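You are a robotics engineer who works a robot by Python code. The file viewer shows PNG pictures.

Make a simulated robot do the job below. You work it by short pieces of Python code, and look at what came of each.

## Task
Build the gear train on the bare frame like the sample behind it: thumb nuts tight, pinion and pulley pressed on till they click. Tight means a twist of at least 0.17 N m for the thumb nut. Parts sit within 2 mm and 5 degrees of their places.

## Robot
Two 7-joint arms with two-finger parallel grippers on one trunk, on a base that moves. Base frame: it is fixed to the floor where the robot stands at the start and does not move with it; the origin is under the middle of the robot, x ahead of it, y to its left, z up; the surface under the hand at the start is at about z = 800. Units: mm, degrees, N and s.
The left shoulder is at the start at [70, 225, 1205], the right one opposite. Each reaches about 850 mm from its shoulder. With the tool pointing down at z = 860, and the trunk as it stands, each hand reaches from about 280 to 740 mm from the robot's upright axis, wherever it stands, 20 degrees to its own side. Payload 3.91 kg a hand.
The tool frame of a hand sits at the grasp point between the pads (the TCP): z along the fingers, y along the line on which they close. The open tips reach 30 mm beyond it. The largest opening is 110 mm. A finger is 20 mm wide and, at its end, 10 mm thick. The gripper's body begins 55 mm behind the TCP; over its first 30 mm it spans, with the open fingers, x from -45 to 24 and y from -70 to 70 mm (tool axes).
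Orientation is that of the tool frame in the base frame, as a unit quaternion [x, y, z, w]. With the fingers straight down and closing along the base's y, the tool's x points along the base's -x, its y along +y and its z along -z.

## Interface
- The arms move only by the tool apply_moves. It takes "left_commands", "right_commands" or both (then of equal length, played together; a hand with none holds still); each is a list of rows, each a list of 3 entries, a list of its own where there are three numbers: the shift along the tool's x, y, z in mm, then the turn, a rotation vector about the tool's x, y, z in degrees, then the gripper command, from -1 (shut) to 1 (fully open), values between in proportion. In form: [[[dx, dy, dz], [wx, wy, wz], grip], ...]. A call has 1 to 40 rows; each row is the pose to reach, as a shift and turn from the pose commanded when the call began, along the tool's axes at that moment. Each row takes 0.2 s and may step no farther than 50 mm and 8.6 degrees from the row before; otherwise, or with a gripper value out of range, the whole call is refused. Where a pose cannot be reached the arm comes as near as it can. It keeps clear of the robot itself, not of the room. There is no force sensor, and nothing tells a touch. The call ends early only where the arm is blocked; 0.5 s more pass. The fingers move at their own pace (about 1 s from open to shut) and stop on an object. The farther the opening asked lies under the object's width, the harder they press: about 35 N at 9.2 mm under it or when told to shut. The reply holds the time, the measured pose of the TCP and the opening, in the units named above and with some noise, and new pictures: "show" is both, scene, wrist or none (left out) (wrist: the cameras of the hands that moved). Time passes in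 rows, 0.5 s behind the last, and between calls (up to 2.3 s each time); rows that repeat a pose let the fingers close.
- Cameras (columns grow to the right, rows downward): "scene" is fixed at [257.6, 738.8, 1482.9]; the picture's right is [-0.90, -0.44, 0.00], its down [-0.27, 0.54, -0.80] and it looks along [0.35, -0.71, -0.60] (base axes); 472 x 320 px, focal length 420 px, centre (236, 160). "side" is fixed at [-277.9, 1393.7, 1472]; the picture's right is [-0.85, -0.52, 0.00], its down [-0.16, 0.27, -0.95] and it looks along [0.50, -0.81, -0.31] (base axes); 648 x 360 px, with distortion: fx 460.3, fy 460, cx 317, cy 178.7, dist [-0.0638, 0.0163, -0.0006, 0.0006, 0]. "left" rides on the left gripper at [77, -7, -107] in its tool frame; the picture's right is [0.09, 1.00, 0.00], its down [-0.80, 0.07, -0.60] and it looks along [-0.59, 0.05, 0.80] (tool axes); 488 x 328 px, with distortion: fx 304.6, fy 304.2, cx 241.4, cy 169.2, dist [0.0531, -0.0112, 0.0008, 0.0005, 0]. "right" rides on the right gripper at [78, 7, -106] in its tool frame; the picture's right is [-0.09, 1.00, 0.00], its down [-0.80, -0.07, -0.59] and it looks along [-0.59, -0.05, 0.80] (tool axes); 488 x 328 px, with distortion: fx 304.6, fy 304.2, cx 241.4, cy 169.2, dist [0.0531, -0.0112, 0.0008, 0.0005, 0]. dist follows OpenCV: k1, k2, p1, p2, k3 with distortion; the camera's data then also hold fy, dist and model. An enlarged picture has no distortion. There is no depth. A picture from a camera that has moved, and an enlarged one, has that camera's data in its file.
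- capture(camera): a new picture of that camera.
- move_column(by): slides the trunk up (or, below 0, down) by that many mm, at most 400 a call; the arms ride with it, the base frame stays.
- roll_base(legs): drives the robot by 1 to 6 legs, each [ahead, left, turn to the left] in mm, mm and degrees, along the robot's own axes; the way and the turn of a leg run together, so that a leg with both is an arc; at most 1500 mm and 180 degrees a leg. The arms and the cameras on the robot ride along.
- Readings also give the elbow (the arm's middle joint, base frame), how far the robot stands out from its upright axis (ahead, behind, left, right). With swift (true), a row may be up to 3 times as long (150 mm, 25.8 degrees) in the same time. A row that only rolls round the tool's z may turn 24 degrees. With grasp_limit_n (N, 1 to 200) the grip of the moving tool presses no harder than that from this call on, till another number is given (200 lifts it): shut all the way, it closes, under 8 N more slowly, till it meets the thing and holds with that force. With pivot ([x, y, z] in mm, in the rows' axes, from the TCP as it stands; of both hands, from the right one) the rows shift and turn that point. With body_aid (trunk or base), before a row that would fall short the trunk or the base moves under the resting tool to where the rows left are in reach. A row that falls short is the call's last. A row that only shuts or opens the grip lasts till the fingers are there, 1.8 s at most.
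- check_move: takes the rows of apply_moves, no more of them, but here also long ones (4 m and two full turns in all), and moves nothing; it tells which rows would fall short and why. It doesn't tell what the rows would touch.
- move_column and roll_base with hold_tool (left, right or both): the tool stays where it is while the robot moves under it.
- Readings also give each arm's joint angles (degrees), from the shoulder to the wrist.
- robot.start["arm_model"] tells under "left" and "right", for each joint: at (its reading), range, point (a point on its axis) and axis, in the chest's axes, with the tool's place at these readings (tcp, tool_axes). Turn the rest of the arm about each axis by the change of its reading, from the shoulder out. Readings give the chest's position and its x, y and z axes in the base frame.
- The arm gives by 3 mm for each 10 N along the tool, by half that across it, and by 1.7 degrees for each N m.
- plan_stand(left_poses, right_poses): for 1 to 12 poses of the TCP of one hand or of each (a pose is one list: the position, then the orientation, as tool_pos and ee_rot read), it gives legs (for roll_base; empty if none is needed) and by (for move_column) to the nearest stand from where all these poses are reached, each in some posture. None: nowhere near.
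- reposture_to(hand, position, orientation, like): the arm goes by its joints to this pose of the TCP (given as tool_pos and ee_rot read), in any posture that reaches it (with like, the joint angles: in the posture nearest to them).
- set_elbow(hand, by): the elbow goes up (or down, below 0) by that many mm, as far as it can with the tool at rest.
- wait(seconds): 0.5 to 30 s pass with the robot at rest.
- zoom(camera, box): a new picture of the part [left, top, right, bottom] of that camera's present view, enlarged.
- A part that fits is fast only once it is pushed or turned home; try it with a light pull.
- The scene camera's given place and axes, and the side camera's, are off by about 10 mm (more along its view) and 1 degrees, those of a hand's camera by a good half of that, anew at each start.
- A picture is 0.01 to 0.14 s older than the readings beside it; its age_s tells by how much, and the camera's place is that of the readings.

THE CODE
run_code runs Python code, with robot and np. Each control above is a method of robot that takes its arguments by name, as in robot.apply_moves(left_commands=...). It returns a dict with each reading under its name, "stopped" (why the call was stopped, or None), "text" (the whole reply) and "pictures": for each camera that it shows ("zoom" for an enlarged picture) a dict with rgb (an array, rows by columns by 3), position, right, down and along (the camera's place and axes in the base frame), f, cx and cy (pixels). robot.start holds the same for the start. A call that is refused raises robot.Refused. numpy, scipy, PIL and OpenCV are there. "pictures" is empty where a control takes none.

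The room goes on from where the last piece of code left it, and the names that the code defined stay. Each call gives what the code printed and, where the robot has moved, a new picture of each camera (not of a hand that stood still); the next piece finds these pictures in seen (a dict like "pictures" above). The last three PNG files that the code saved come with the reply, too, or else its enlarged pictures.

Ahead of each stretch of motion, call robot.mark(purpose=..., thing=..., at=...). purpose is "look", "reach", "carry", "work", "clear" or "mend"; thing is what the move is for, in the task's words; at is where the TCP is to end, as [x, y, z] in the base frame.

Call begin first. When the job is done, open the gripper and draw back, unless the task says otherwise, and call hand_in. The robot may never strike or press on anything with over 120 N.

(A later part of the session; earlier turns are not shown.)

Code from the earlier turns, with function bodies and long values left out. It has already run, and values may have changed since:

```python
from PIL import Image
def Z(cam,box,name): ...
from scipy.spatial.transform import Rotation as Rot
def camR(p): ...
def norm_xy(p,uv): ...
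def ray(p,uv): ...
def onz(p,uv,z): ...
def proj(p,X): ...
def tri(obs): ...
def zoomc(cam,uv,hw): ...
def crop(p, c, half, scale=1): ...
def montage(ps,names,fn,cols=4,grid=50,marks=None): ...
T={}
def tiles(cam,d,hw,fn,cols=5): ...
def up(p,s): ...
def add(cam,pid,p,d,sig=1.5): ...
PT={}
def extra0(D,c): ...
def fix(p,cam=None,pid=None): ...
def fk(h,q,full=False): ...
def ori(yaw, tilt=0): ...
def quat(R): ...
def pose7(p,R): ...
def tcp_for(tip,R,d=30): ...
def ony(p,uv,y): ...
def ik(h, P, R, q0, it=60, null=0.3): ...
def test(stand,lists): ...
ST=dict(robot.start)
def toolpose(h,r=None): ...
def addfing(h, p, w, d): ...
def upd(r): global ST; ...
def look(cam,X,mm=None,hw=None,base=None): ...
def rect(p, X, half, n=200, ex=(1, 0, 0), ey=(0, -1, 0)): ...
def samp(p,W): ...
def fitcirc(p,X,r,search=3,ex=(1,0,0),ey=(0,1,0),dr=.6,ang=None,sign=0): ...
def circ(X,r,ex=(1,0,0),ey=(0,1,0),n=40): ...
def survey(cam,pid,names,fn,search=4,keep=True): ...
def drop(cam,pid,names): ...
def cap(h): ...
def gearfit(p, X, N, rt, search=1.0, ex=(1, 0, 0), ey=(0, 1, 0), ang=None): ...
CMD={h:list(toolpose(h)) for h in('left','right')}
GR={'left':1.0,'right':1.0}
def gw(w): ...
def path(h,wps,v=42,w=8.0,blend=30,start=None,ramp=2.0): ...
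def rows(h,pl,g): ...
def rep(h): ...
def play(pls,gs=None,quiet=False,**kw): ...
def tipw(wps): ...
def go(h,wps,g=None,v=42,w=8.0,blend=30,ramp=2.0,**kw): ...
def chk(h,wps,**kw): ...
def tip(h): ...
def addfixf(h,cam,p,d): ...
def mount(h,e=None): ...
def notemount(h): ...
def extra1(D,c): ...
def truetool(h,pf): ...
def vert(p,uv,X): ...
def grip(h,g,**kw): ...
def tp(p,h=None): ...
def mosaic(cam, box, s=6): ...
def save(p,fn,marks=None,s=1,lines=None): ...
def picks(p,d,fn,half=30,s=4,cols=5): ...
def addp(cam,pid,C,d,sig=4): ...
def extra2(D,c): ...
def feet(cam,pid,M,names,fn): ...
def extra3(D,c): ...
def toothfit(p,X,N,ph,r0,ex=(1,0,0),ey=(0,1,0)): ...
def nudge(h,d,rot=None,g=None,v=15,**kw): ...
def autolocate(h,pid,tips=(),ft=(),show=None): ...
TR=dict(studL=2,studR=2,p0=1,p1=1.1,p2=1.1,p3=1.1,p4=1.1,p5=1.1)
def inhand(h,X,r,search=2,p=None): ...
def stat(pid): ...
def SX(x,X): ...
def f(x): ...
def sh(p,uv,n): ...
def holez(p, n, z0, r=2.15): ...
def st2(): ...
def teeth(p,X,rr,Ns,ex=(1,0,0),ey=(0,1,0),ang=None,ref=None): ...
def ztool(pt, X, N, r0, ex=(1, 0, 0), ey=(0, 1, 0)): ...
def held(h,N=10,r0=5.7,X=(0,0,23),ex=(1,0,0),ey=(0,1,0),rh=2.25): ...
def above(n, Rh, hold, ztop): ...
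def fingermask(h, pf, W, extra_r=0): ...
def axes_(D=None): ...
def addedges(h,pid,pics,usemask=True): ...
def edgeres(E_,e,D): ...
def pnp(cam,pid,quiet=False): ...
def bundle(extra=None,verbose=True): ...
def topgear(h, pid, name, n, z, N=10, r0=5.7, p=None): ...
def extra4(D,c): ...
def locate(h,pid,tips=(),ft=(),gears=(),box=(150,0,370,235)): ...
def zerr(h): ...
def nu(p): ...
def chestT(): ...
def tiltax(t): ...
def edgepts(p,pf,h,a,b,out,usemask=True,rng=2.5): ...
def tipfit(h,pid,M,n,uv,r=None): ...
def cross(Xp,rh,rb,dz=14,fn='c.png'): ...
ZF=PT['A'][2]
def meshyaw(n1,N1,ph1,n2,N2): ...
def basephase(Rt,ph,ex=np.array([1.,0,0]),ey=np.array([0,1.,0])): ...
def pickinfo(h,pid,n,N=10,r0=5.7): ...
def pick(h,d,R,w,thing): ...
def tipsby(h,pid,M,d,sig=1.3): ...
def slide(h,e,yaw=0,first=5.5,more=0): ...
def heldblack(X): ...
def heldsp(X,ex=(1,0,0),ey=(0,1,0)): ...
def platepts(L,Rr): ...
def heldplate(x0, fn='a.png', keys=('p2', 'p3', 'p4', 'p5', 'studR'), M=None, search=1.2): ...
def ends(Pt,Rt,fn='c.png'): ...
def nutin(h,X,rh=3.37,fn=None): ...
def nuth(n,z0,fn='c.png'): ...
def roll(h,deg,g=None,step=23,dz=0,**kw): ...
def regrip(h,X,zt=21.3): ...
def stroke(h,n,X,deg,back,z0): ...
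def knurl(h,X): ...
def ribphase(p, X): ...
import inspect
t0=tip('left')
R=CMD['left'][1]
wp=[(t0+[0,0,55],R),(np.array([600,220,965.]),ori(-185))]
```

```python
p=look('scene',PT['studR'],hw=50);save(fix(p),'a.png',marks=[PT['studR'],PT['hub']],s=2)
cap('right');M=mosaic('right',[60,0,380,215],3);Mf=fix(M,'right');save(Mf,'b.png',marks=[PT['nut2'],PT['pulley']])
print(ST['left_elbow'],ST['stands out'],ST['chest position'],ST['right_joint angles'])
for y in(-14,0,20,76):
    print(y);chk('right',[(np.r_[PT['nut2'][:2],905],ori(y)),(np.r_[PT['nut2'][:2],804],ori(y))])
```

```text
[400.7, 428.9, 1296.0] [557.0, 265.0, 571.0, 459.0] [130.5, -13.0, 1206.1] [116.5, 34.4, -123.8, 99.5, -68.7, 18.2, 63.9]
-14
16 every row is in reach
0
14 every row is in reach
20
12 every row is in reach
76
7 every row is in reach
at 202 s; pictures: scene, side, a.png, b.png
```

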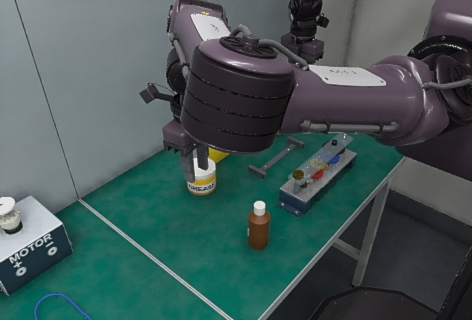

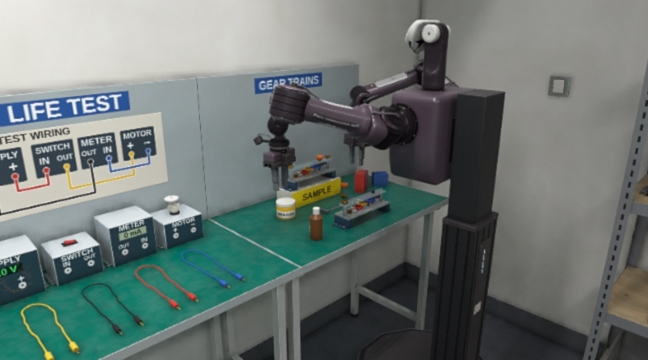

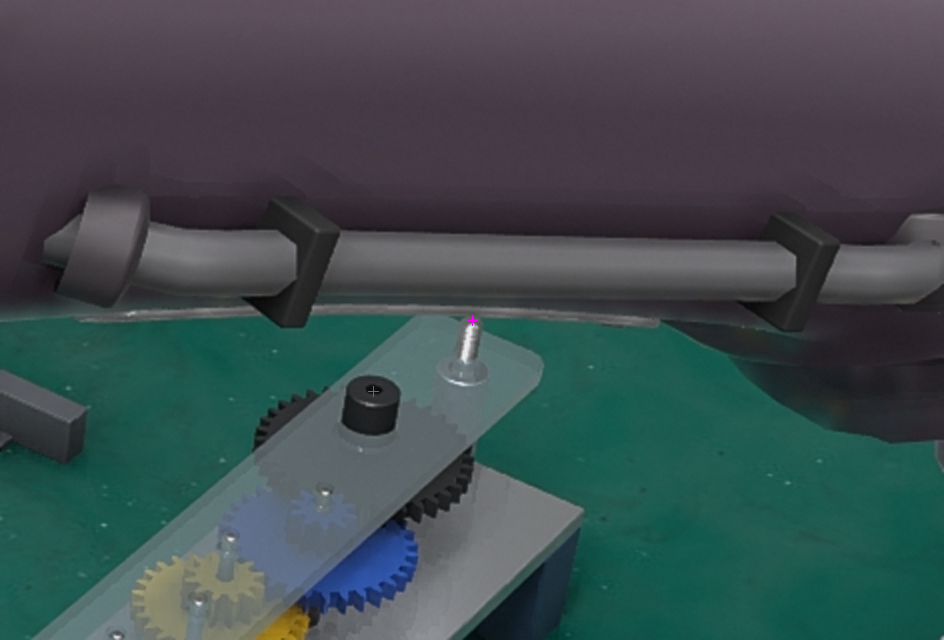

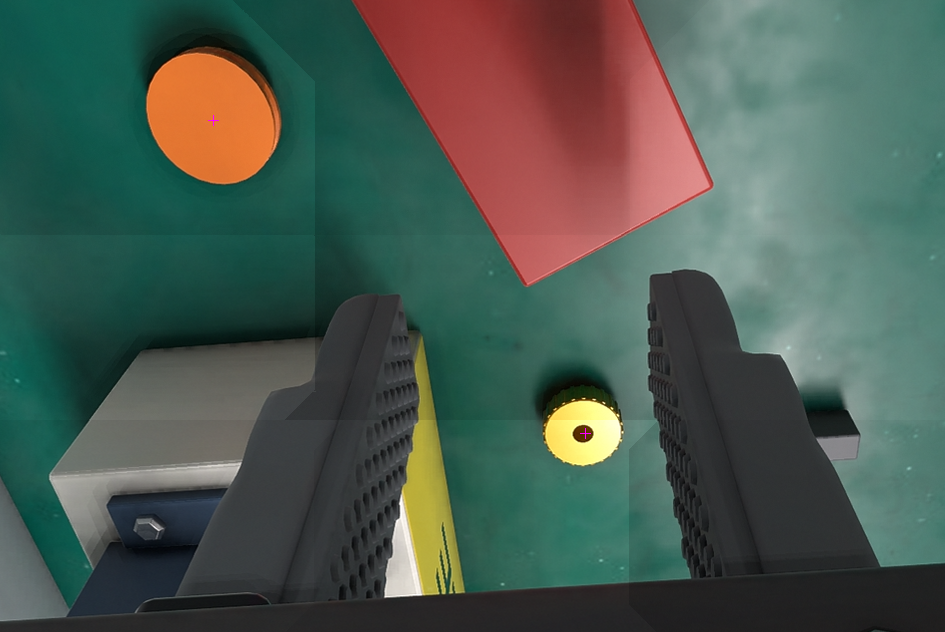

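```python
a=onz(Mf,(418,330),799.8);b=onz(Mf,(140,350),799.8);c=vert(Mf,(50,480),b)
print(nu(a),nu(b),nu(c));print('foot',nu(onz(Mf,(108,497),c[2]+4)))
print('red',nu(onz(Mf,(527,287),886)),nu(onz(Mf,(712,186),886)),nu(onz(Mf,(353,0),886)),nu(onz(Mf,(634,0),886)))
print('nut',nu(PT['nut2']),'pulley',nu(PT['pulley']),'holder',nu(onz(Mf,(858,433),814)),nu(onz(Mf,(858,457),814)))
print(onz(Mf,(527,287),886),onz(Mf,(712,186),886),onz(Mf,(353,0),886))
S=look('side',[750,-150,900],hw=55);save(fix(S),'a.png',s=2,marks=[a,b,c])
```

```text
[672.6  90.4 799.8] [761.2  90.4 799.8] [760.2  89.4 869.5]
foot [744.8  85.7 873.5]
red [633.9 138.9 886. ] [597.3 156.4 886. ] [658.8 192.4 886. ] [611.6 188.7 886. ]
nut [622.5  56.  811.9] pulley [713.3 159.3 813.8] holder [536.3  50.7 814. ] [535.1  41.4 814. ]
[ 581.02 -288.96  886.  ] [ 541.36 -296.98  886.  ] [ 592.2  -346.93  886.  ]
at 202 s; pictures: a.png
```

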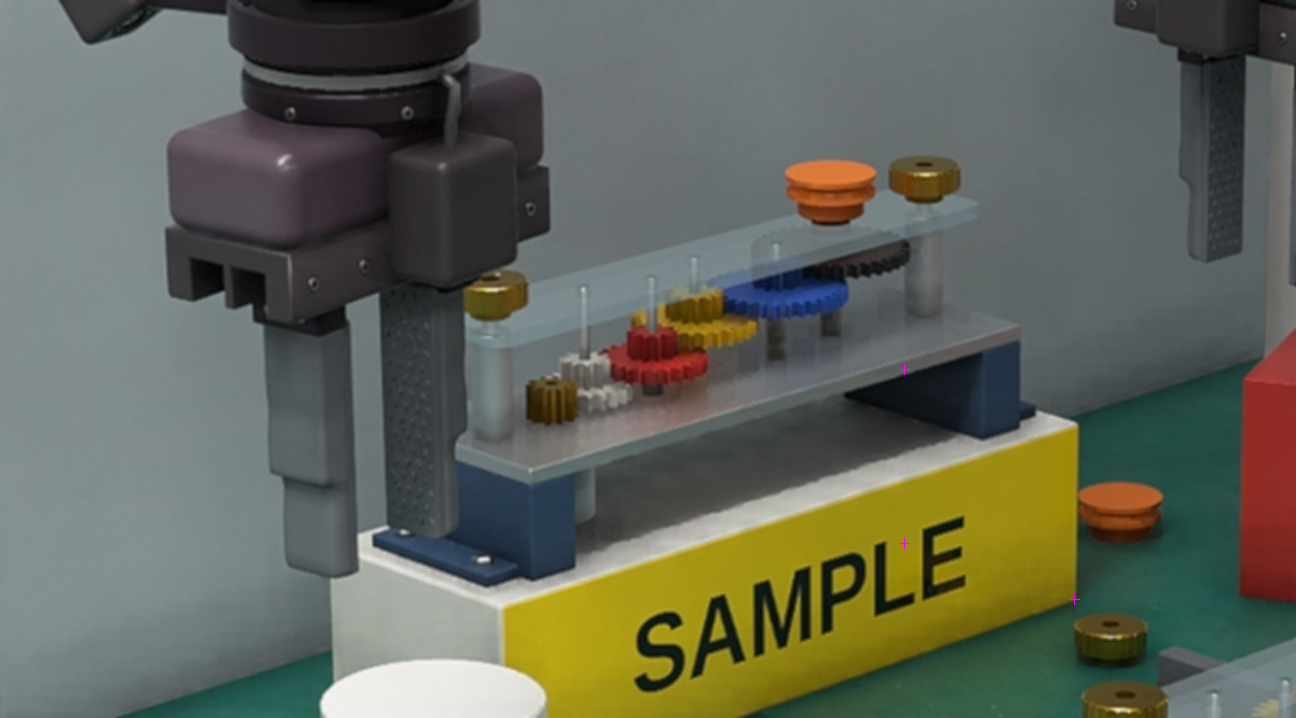

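```python
h='right';Rn=ori(0)
wp=[(np.r_[PT['nut2'][:2]+[-4,-6],895],ori(6)),(np.r_[PT['nut2'][:2],865],Rn),(np.r_[PT['nut2'][:2],824],Rn)]
robot.mark(purpose='reach',thing='thumb nut',at=[*PT['nut2'][:2].tolist(),854])
go(h,wp,blend=20)
cap(h);notemount(h)
X=CMD[h][1].T@(PT['nut2']-CMD[h][0]);print('expected',X)
X=nutin(h,X,fn='a.png')
```

```text
["right joints allow a turn about the tool's z of: [30.0, -330.0]"]
right t 204.9 pos [ 589.6 -206.9  855. ] tip [ 589.6 -206.9  825. ] meas-cmd [-0.59 -1.14  1.  ] rot [ 0.    0.   -0.11] w 38.0 q [97.9, 22.0, -116.8, 90.7, -66.0, 6.8, 146.5] chest z 1202.8
expected [ 0.    0.   42.07]
nut in tool [-0.6   1.71 42.4 ] 3.361 0.004
at 205 s; pictures: scene, right, side, a.png
```

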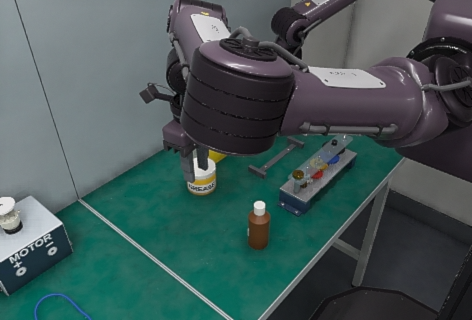

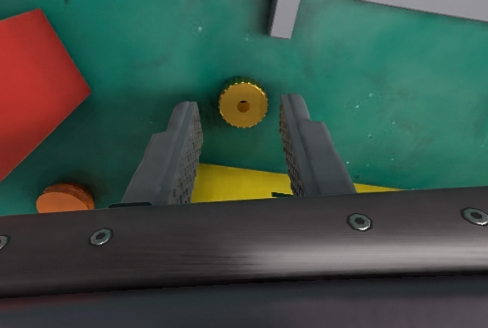

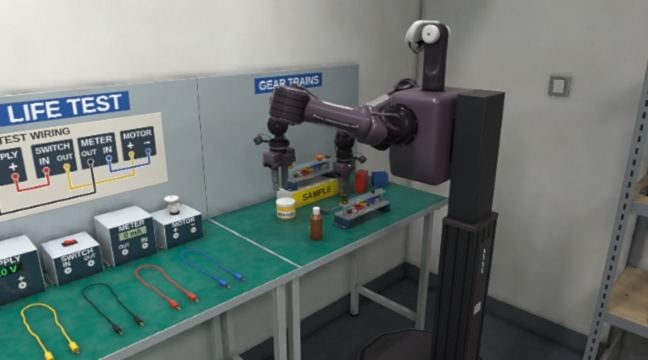

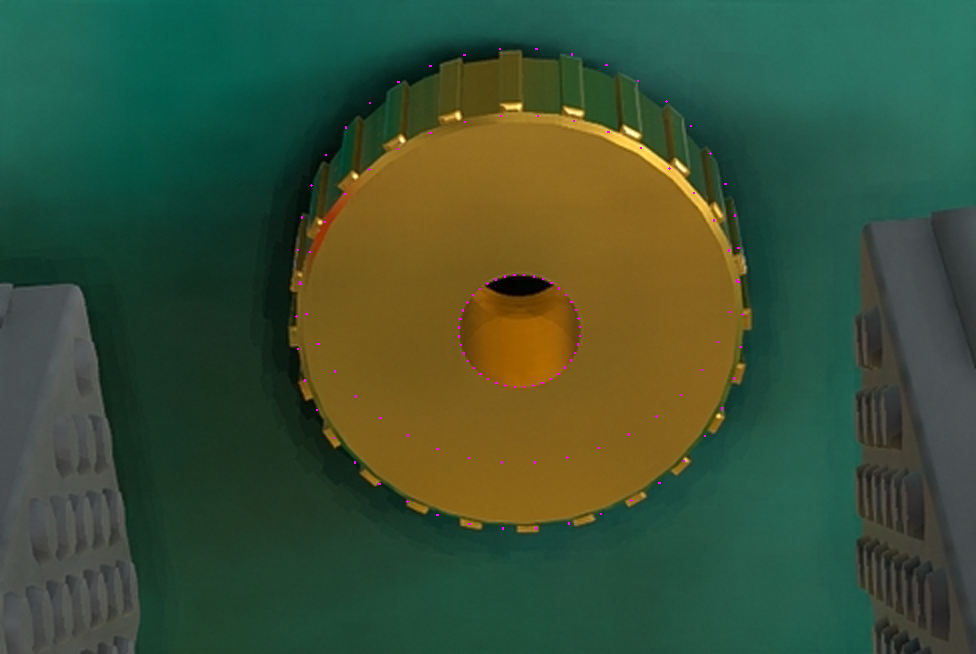

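```python
d=CMD[h][1]@(X-[0,0,21.5]);pick(h,d,Rn,36,'thumb nut')
X=nutin(h,np.array([0,0,21.5]),fn='a.png')
# reach at the stud: long rows
P0,R0_=CMD[h]
def rowto(tipp,R,g=-1):
    P=tcp_for(tipp,R);return [list(map(float,R0_.T@(P-P0))),list(map(float,np.degrees(Rot.from_matrix(R0_.T@R).as_rotvec()))),g]
st=np.r_[PT['studR'][:2],905]
rws=[rowto(tip(h)+[0,0,100],ori(0)),rowto(st+[0,0,20],ori(76))]
st2=np.r_[PT['studR'][:2],886]
for y in range(76,346,15):
    r=rowto(st2,ori(0));r[1]=[0,0,-float(y)];rws.append(r)
print(robot.check_move(right_commands=rws)['text'])
```

```text
["right joints allow a turn about the tool's z of: [30.0, -330.0]"]
["right joints allow a turn about the tool's z of: [30.0, -330.0]"]
right t 206.9 pos [ 590.8 -203.   833.9] tip [ 590.86 -203.    803.9 ] meas-cmd [0.01 1.04 0.8 ] rot [ 0.   -0.11  0.  ] w 23.4 q [95.2, 20.7, -117.4, 88.7, -64.4, 5.1, 146.0] chest z 1202.8
nut in tool [ 0.07 -0.17 21.32] 3.376 0.012
every row is in reach
at 207 s; pictures: scene, right, side, a.png
```

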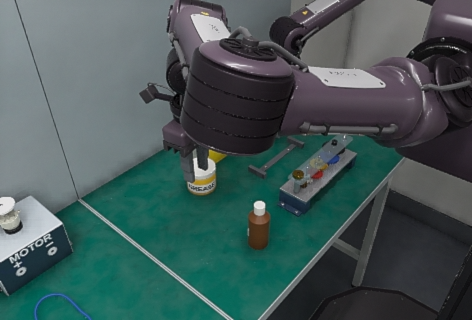

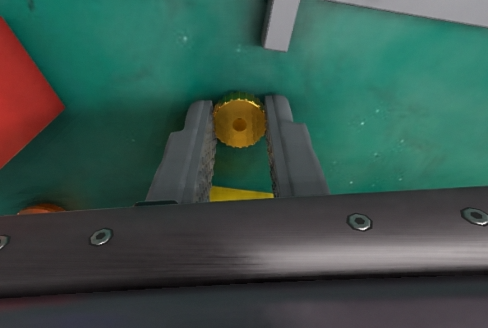

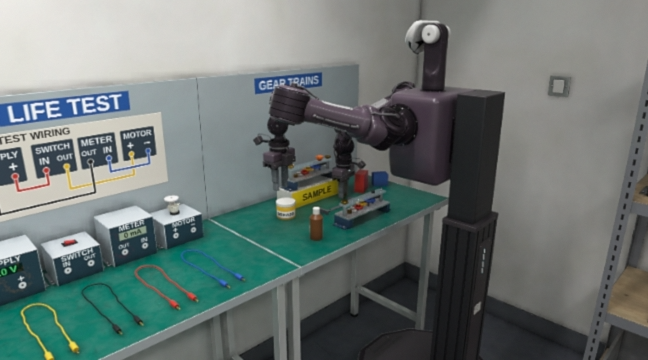

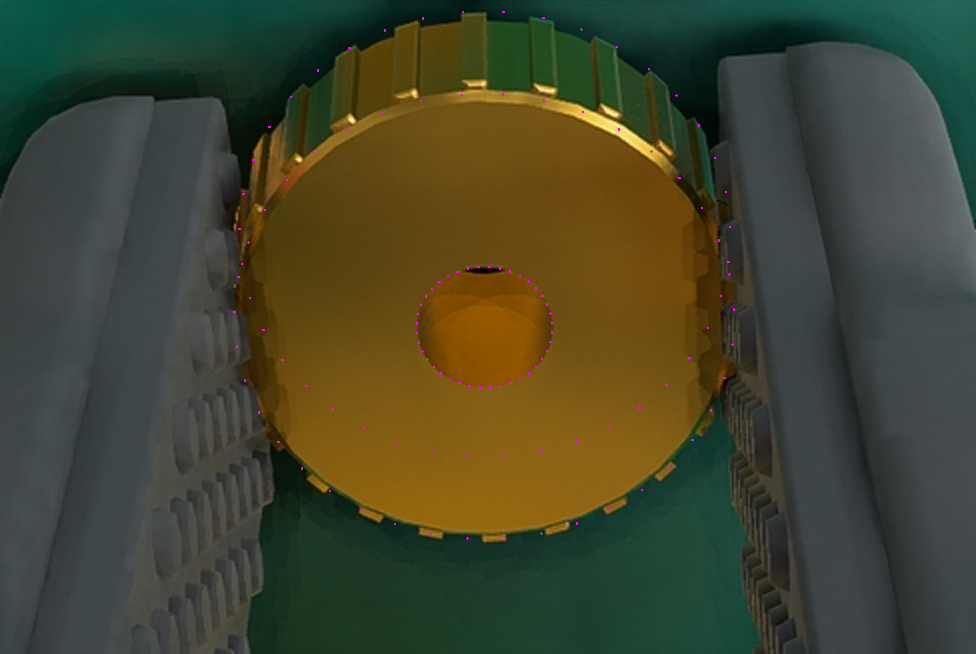

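```python
HN=X.copy();Rh=ori(185)
tg=above('studR',Rh,HN,892+13+13)
t0=tip(h)
wp=[(t0+[-3,0,45],ori(2)),(np.array([520,-190,915.]),ori(75)),(np.array([440,-168,930.]),ori(140)),(tg+[0,0,14],ori(180)),(tg,Rh)]
chk(h,wp,blend=25)
robot.mark(purpose='carry',thing='thumb nut',at=(tg+[0,0,30]).tolist())
go(h,wp,blend=25,w=8.4)
cap(h);notemount(h);M=mosaic(h,[60,0,440,200],4);T[h,40]=M
save(fix(M,h),'a.png',marks=[PT[k] for k in('studR','hub','p4','p3','p2','C','D')])
```

```text
26 right hand would fall short: row 25, 26 (row 25: joint 5, 7 at its end (1 is at the shoulder); short by 5.0 mm and 185.0 degrees; another posture of the arm reaches the last pose; with body_aid the robot looks for a place from which the rows are in reach)
["right joints allow a turn about the tool's z of: [170.0, -180.0]"]
right t 212.5 pos [ 400.7 -157.6  940.2] tip [ 400.7 -157.6  910.2] meas-cmd [ 1.28 -0.56  0.88] rot [0.   0.   0.04] w 23.4 q [124.6, 23.7, -121.5, 137.3, -56.6, 10.1, 0.7] chest z 1202.1
at 213 s; pictures: scene, right, side, a.png
```

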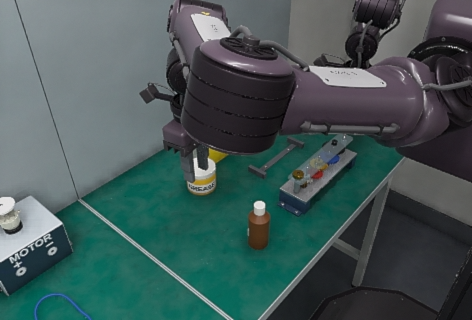

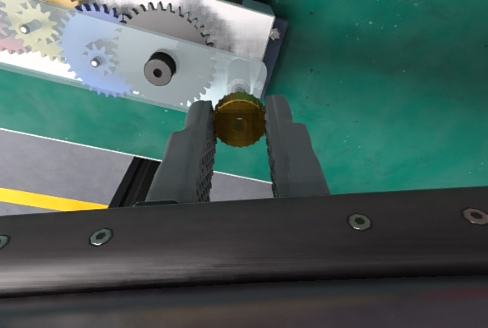

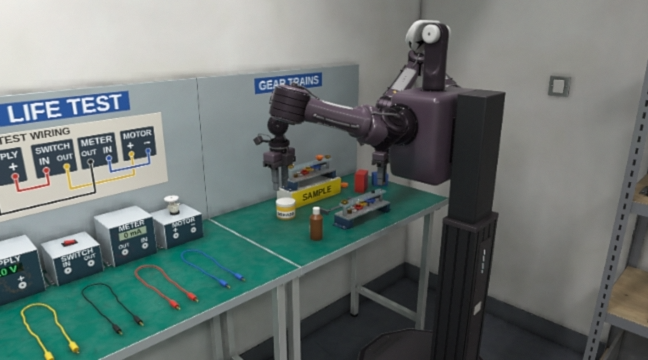

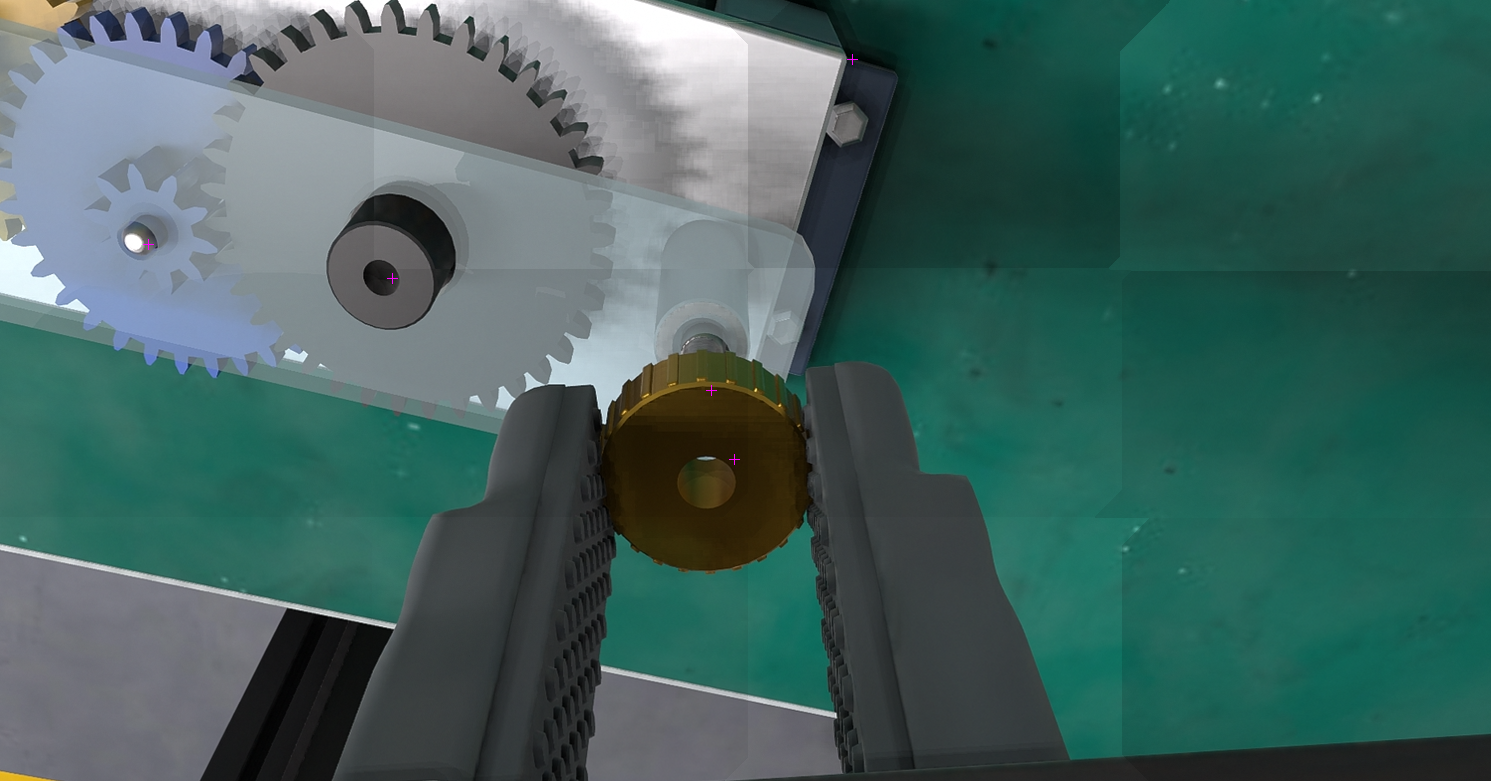

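```python
M=mosaic(h,[0,0,310,160],5);T[h,40]=M;pf=fix(M,h)
d={}
for n,r in(('hub',7.),):
    X,rr,q=fitcirc(pf,PT[n],r,3);print(n,X-PT[n],rr,q);d[n]=proj(pf,X)[0]
    X2,rr,q=fitcirc(pf,X,2.3,.5);print(X2-PT[n],rr,q)
e=X-PT['hub']
for n in('p4','p3'):d[n]=proj(pf,PT[n]+e)[0]
d['C']=proj(pf,PT['C']+e)[0]
d['sp']=proj(pf,np.r_[PT['studR'][:2],ZF+38.3]+e)[0]
picks(M,d,'a.png',half=70,s=2.5,cols=3);print(d)
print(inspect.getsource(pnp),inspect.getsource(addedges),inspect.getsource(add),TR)
```

```text
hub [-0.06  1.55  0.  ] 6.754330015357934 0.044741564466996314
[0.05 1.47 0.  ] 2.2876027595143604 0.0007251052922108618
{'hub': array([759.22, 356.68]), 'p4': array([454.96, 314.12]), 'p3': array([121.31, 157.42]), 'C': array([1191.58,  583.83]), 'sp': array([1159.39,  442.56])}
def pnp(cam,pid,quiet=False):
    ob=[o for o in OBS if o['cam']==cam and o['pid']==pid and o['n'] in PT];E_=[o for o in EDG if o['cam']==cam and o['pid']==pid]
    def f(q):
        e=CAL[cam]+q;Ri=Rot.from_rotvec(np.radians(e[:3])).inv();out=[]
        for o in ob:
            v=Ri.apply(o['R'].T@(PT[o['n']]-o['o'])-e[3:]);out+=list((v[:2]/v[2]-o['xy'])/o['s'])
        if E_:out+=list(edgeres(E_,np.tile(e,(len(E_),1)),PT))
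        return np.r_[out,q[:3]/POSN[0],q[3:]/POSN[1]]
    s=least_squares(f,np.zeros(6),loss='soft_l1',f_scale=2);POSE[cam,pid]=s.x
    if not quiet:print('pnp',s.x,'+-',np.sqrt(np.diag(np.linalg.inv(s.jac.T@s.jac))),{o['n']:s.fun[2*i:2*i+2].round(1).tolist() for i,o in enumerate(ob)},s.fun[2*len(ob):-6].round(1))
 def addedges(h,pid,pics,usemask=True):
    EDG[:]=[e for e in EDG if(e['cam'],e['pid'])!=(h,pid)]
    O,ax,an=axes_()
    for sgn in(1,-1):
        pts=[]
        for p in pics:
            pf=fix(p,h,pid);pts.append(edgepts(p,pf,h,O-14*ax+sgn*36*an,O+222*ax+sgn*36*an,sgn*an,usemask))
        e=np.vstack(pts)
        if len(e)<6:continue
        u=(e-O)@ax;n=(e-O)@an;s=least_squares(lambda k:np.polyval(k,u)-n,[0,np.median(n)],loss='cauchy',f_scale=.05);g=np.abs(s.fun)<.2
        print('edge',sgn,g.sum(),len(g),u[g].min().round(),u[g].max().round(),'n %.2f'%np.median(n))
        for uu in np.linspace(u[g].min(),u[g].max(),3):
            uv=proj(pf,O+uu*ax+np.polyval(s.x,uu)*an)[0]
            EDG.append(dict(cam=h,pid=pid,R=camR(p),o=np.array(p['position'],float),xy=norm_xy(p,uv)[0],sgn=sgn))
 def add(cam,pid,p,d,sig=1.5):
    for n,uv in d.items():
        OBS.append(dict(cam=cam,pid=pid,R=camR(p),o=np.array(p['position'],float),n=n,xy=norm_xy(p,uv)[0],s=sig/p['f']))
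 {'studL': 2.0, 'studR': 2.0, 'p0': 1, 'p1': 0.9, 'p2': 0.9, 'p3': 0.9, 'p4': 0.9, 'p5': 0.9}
at 213 s; pictures: a.png
```

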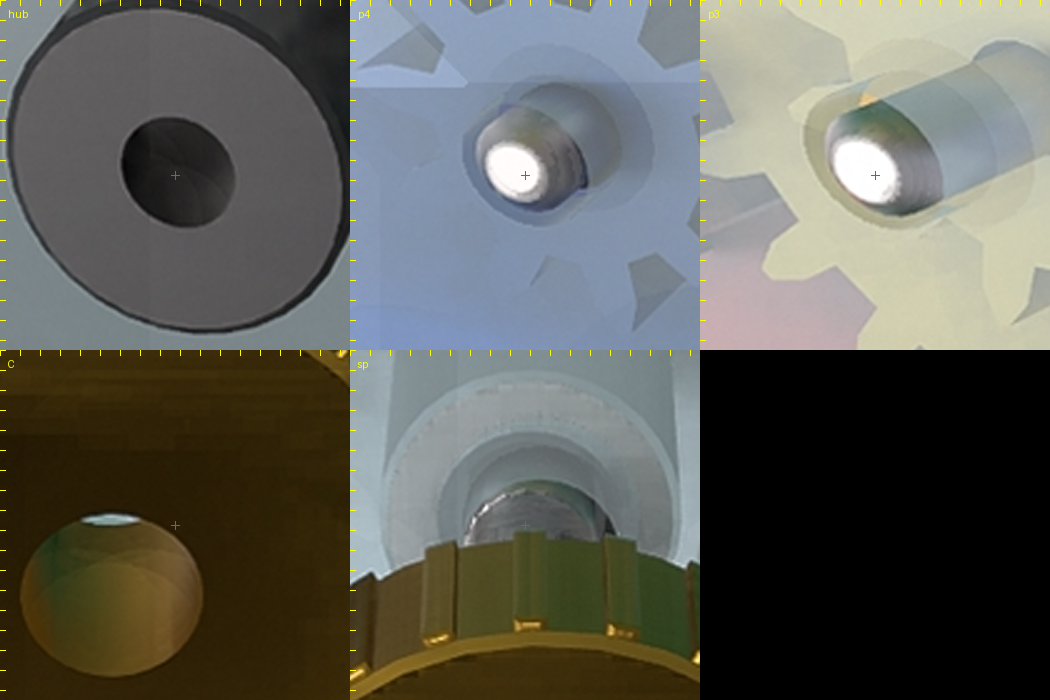

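```python
dd={'hub':proj(pf,X2)[0],'p4':d['p4']+np.array([-10.5,-7])/2.5,'p3':d['p3']+np.array([-12,-6])/2.5}
Pt,Rt=tipsby(h,40,M,dd)
try:
    addedges(h,40,[M]);pnp(h,40)
except Exception as ex:print(ex)
pf=fix(M,h,40);Pt,Rt=truetool(h,pf);print('err',Pt-CMD[h][0],np.degrees(Rot.from_matrix(Rt@CMD[h][1].T).as_rotvec()))
X=nutin(h,np.array([0,0,21.5]));Nt=Pt+Rt@X;Nb=Pt+Rt@(X+[0,0,13]);print('nut top',Nt,'bottom',Nb,'stud',PT['studR'],'e',PT['studR']-Nb)
S=look('side',Nt-[0,0,15],hw=16);save(fix(S),'a.png',s=1.4,marks=[Nt,PT['studR'],PT['hub']],lines=np.vstack([circ(Nt,12.4,n=30),circ(Nb,6,n=20)]))
c=crop(pf,proj(pf,np.r_[PT['studR'][:2],ZF+40])[0],130,3);save(c,'b.png',lines=np.vstack([circ(np.r_[PT['studR'][:2],ZF+z],3,n=30) for z in(38.3,42.3)]))
```

```text
pnp [-0.01  0.11  0.03  1.04 -0.16  0.71] +- [0.09 0.11 0.09 0.34 0.29 0.45] {'hub': [-0.8, -0.4], 'p4': [1.3, 0.8], 'p3': [-0.0, -0.4]} []
edge 1 13 13 193.0 215.0 n 35.75
pnp [ 0.04  0.2  -0.02  1.   -0.02  0.33] +- [0.09 0.11 0.08 0.41 0.28 0.37] {'hub': [-1.3, 0.1], 'p4': [1.1, 1.1], 'p3': [0.2, -0.2]} [-0.4 -0.2 -0.1]
err [ 0.2  -0.84  0.2 ] [-0.19 -0.04  0.13]
nut in tool [ 0.37 -0.22 20.76] 3.395 0.002
nut top [ 399.98 -157.69  918.75] bottom [ 399.99 -157.74  905.75] stud [ 399.47 -156.87  891.97] e [ -0.52   0.87 -13.78]
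at 213 s; pictures: a.png, b.png
```

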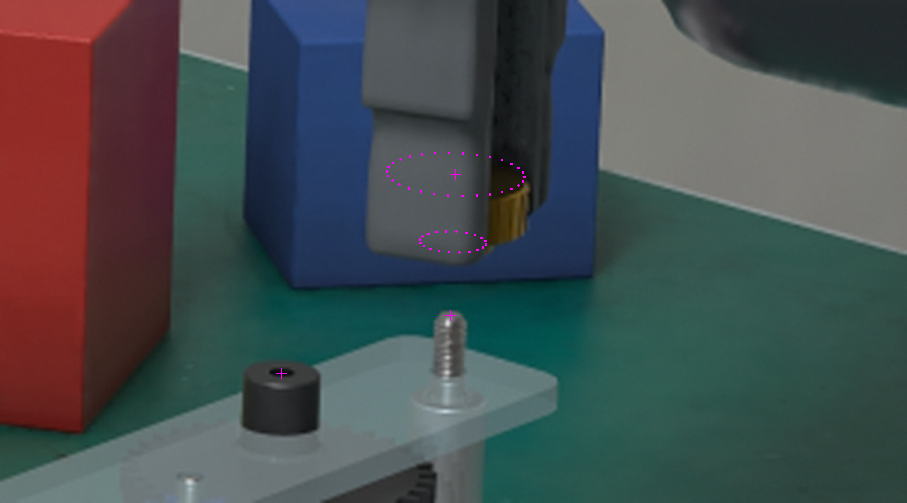

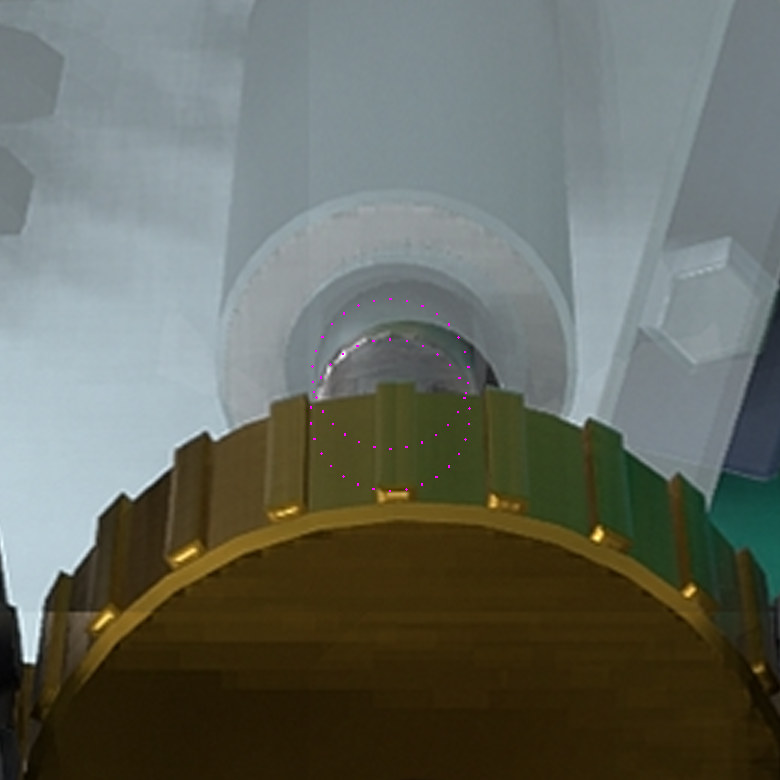

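```python
e=PT['studR']-Nb;z0=zerr(h)
robot.mark(purpose='carry',thing='thumb nut',at=(CMD[h][0]+e-[0,0,7]).tolist())
t0=tip(h);Rc=CMD[h][1]
go(h,[(t0+[e[0],e[1],e[2]+3.5],Rc),(t0+[e[0],e[1],e[2]-3],Rc),(t0+[e[0],e[1],e[2]-6.5],Rc)],v=4,blend=0,ramp=0)
cap(h);notemount(h);X=nutin(h,np.array([0,0,21.3]),fn='a.png');print(z0,zerr(h))
M=mosaic(h,[0,0,310,160],5);T[h,41]=M;pf=fix(M,h)
X2,rr,q=fitcirc(pf,PT['hub'],2.3,3);print(X2-PT['hub'],rr,q);e2=X2-PT['hub']
d={n:proj(pf,PT[n]+e2)[0] for n in('hub','p4','p3')};picks(M,d,'b.png',half=70,s=2.5,cols=3);print(d)
```

```text
["right joints allow a turn about the tool's z of: [170.0, -180.0]"]
right t 214.0 pos [ 399.3 -156.7  919.7] tip [ 399.31 -156.82  889.7 ] meas-cmd [ 0.39 -0.53  0.66] rot [-0.23 -0.01 -0.19] w 23.4 q [121.4, 21.9, -123.3, 136.0, -55.8, 6.5, 0.4] chest z 1202.2
nut in tool [ 0.59 -0.24 20.55] 3.395 0.001
0.881041756544164 0.6649565595658942
[-0.14  1.    0.  ] 2.2959485784500555 0.0021239094568147785
{'hub': array([720.  , 429.12]), 'p4': array([384.99, 379.27]), 'p3': array([  8.3 , 209.86])}
at 214 s; pictures: scene, right, side, a.png, b.png
```

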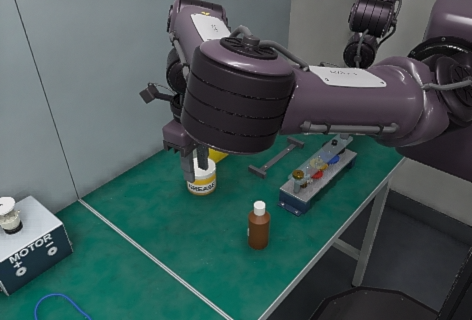

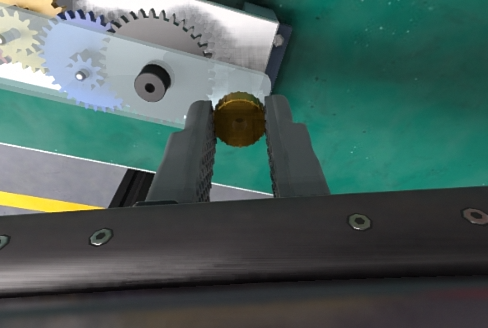

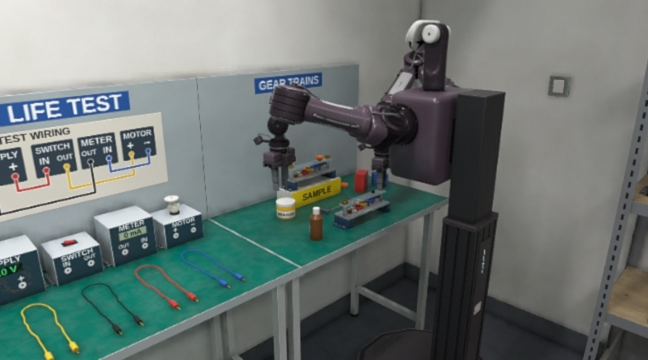

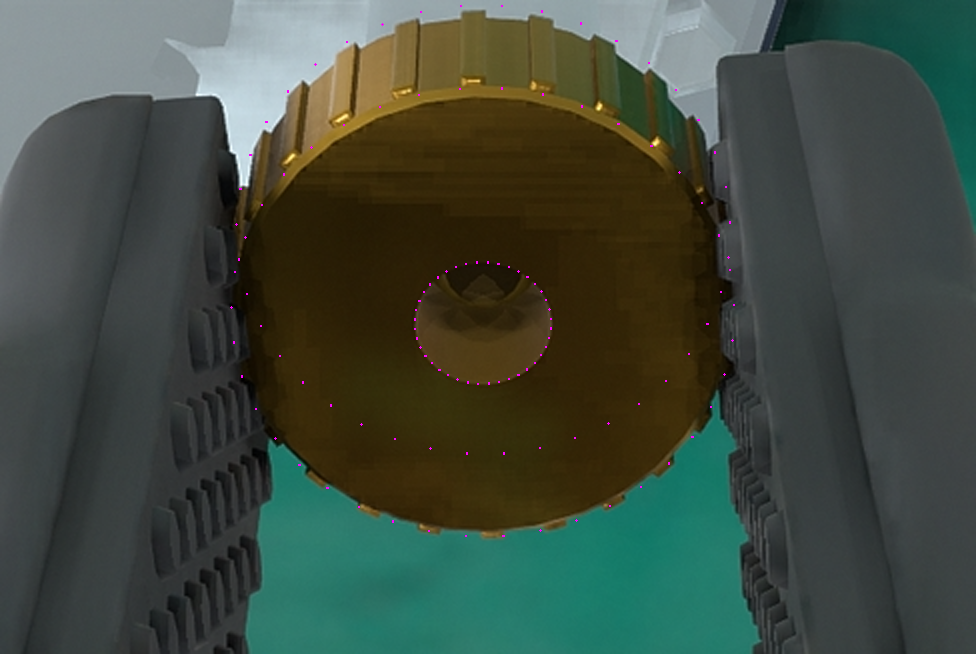

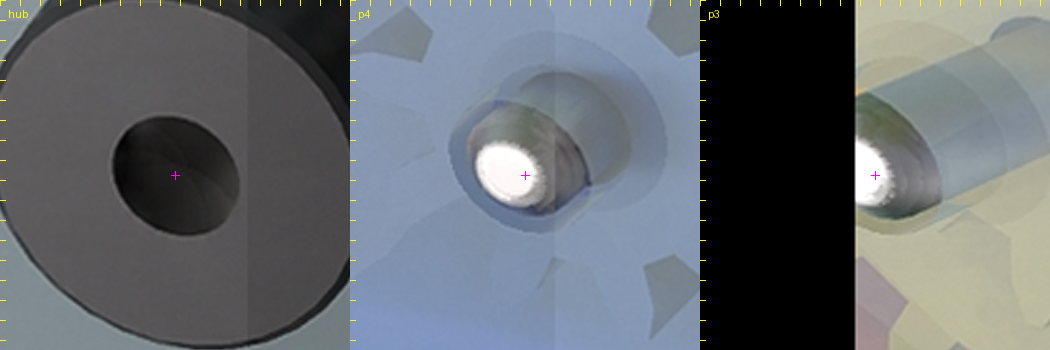

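```python
robot.mark(purpose='work',thing='thumb nut',at=(CMD[h][0]-[0,0,2.5]).tolist())
def roll2(h,deg,dz0,dz1,step=23):
    n=int(np.ceil(abs(deg)/step));g=GR[h]
    rw=[[[0,0,float(dz0*min(1,(i+1)/2)+dz1*(i+1)/n)],[0,0,float(deg*(i+1)/n)],float(g)] for i in range(n)]
    r=upd(robot.apply_moves(**{h+'_commands':rw}));P,R=CMD[h]
    CMD[h]=[P+R[:,2]*(dz0+dz1),R@Rot.from_euler('z',deg,degrees=True).as_matrix()]
    if r['stopped']:print('STOPPED',r['text'])
    print([l for l in r['text'].split('\n') if l.split(':')[0] not in robot.start]);rep(h)
roll2(h,165,2,.4);TOT=165
cap(h);X=nutin(h,np.array([0,0,21.]),fn='a.png')
S=look('side',PT['studR'],hw=14);save(fix(S),'b.png',s=1.4,lines=circ(np.r_[PT['studR'][:2],ZF+59],12.4,n=30))
```

```text
["right joints allow a turn about the tool's z of: [10.0, -340.0]"]
right t 216.1 pos [ 399.7 -157.   918.1] tip [ 399.71 -157.06  888.1 ] meas-cmd [ 0.79 -0.83  1.46] rot [-0.11 -0.02 -0.08] w 23.4 q [109.2, 27.5, -112.5, 134.8, -68.9, 2.7, 162.5] chest z 1202.6
nut in tool [ 0.27 -0.31 21.05] 3.368 0.001
at 216 s; pictures: scene, right, side, a.png, b.png
```

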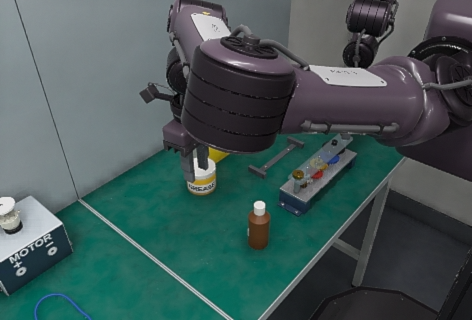

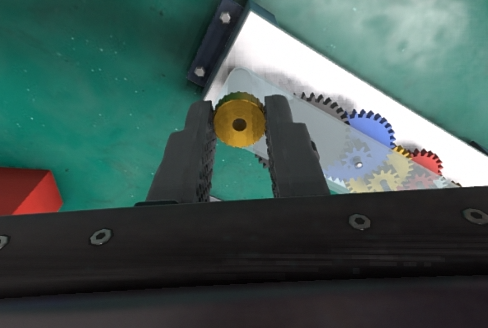

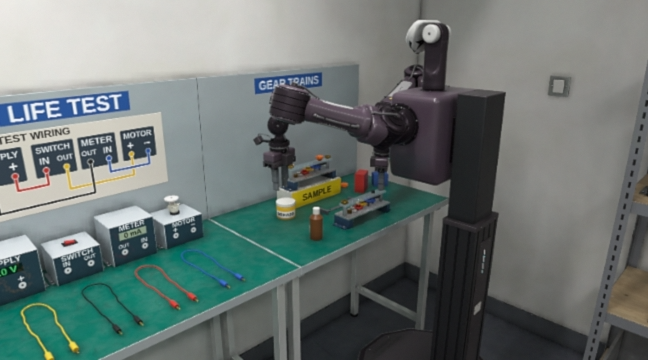

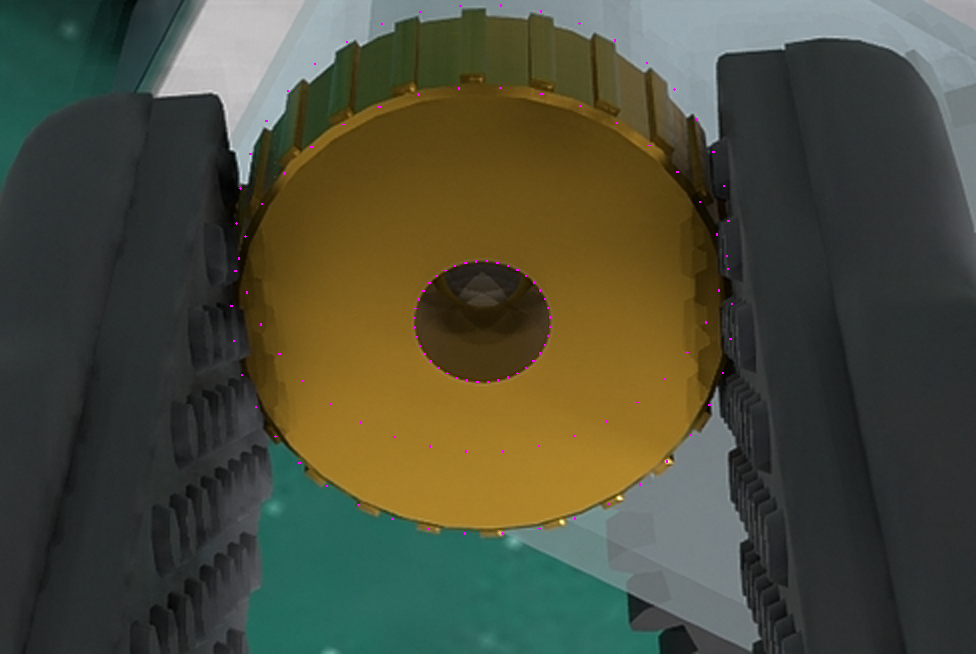

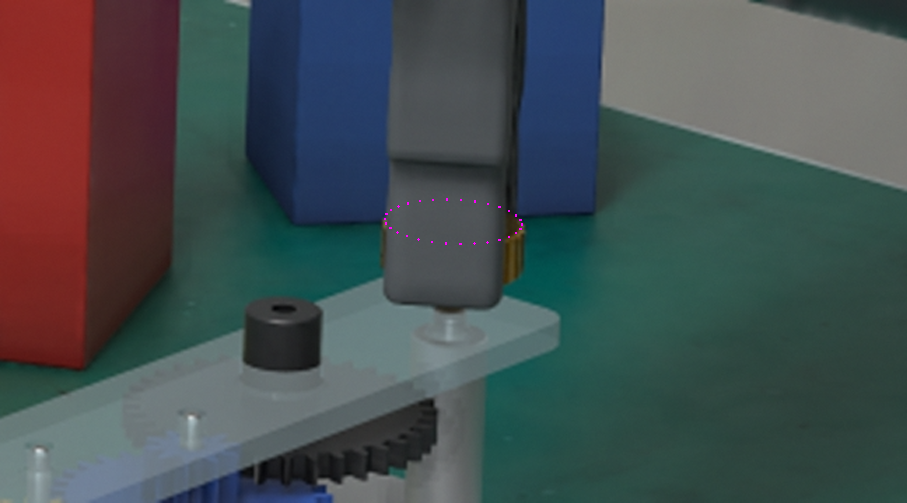

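```python
grip(h,gw(32),quiet=True);roll(h,-328,step=24)
cap(h);X=nutin(h,np.array([0,0,21.]),fn='a.png')
S=look('side',PT['studR'],hw=14);save(fix(S),'b.png',s=1.4,lines=circ(np.r_[PT['studR'][:2],ZF+59],12.4,n=30))
```

```text
["right joints allow a turn about the tool's z of: [10.0, -340.0]"]
["right joints allow a turn about the tool's z of: [340.0, -10.0]"]
right t 220.2 pos [ 401.7 -155.4  916.8] tip [ 401.75 -155.53  886.8 ] meas-cmd [2.79 0.77 0.16] rot [-0.24 -0.09 -0.05] w 32.6 q [130.5, 14.6, -132.5, 136.3, -42.9, 8.4, -159.9] chest z 1204.9
nut in tool [ 0.3  -1.05 18.75] 3.447 0.003
at 220 s; pictures: scene, right, side, a.png, b.png
```

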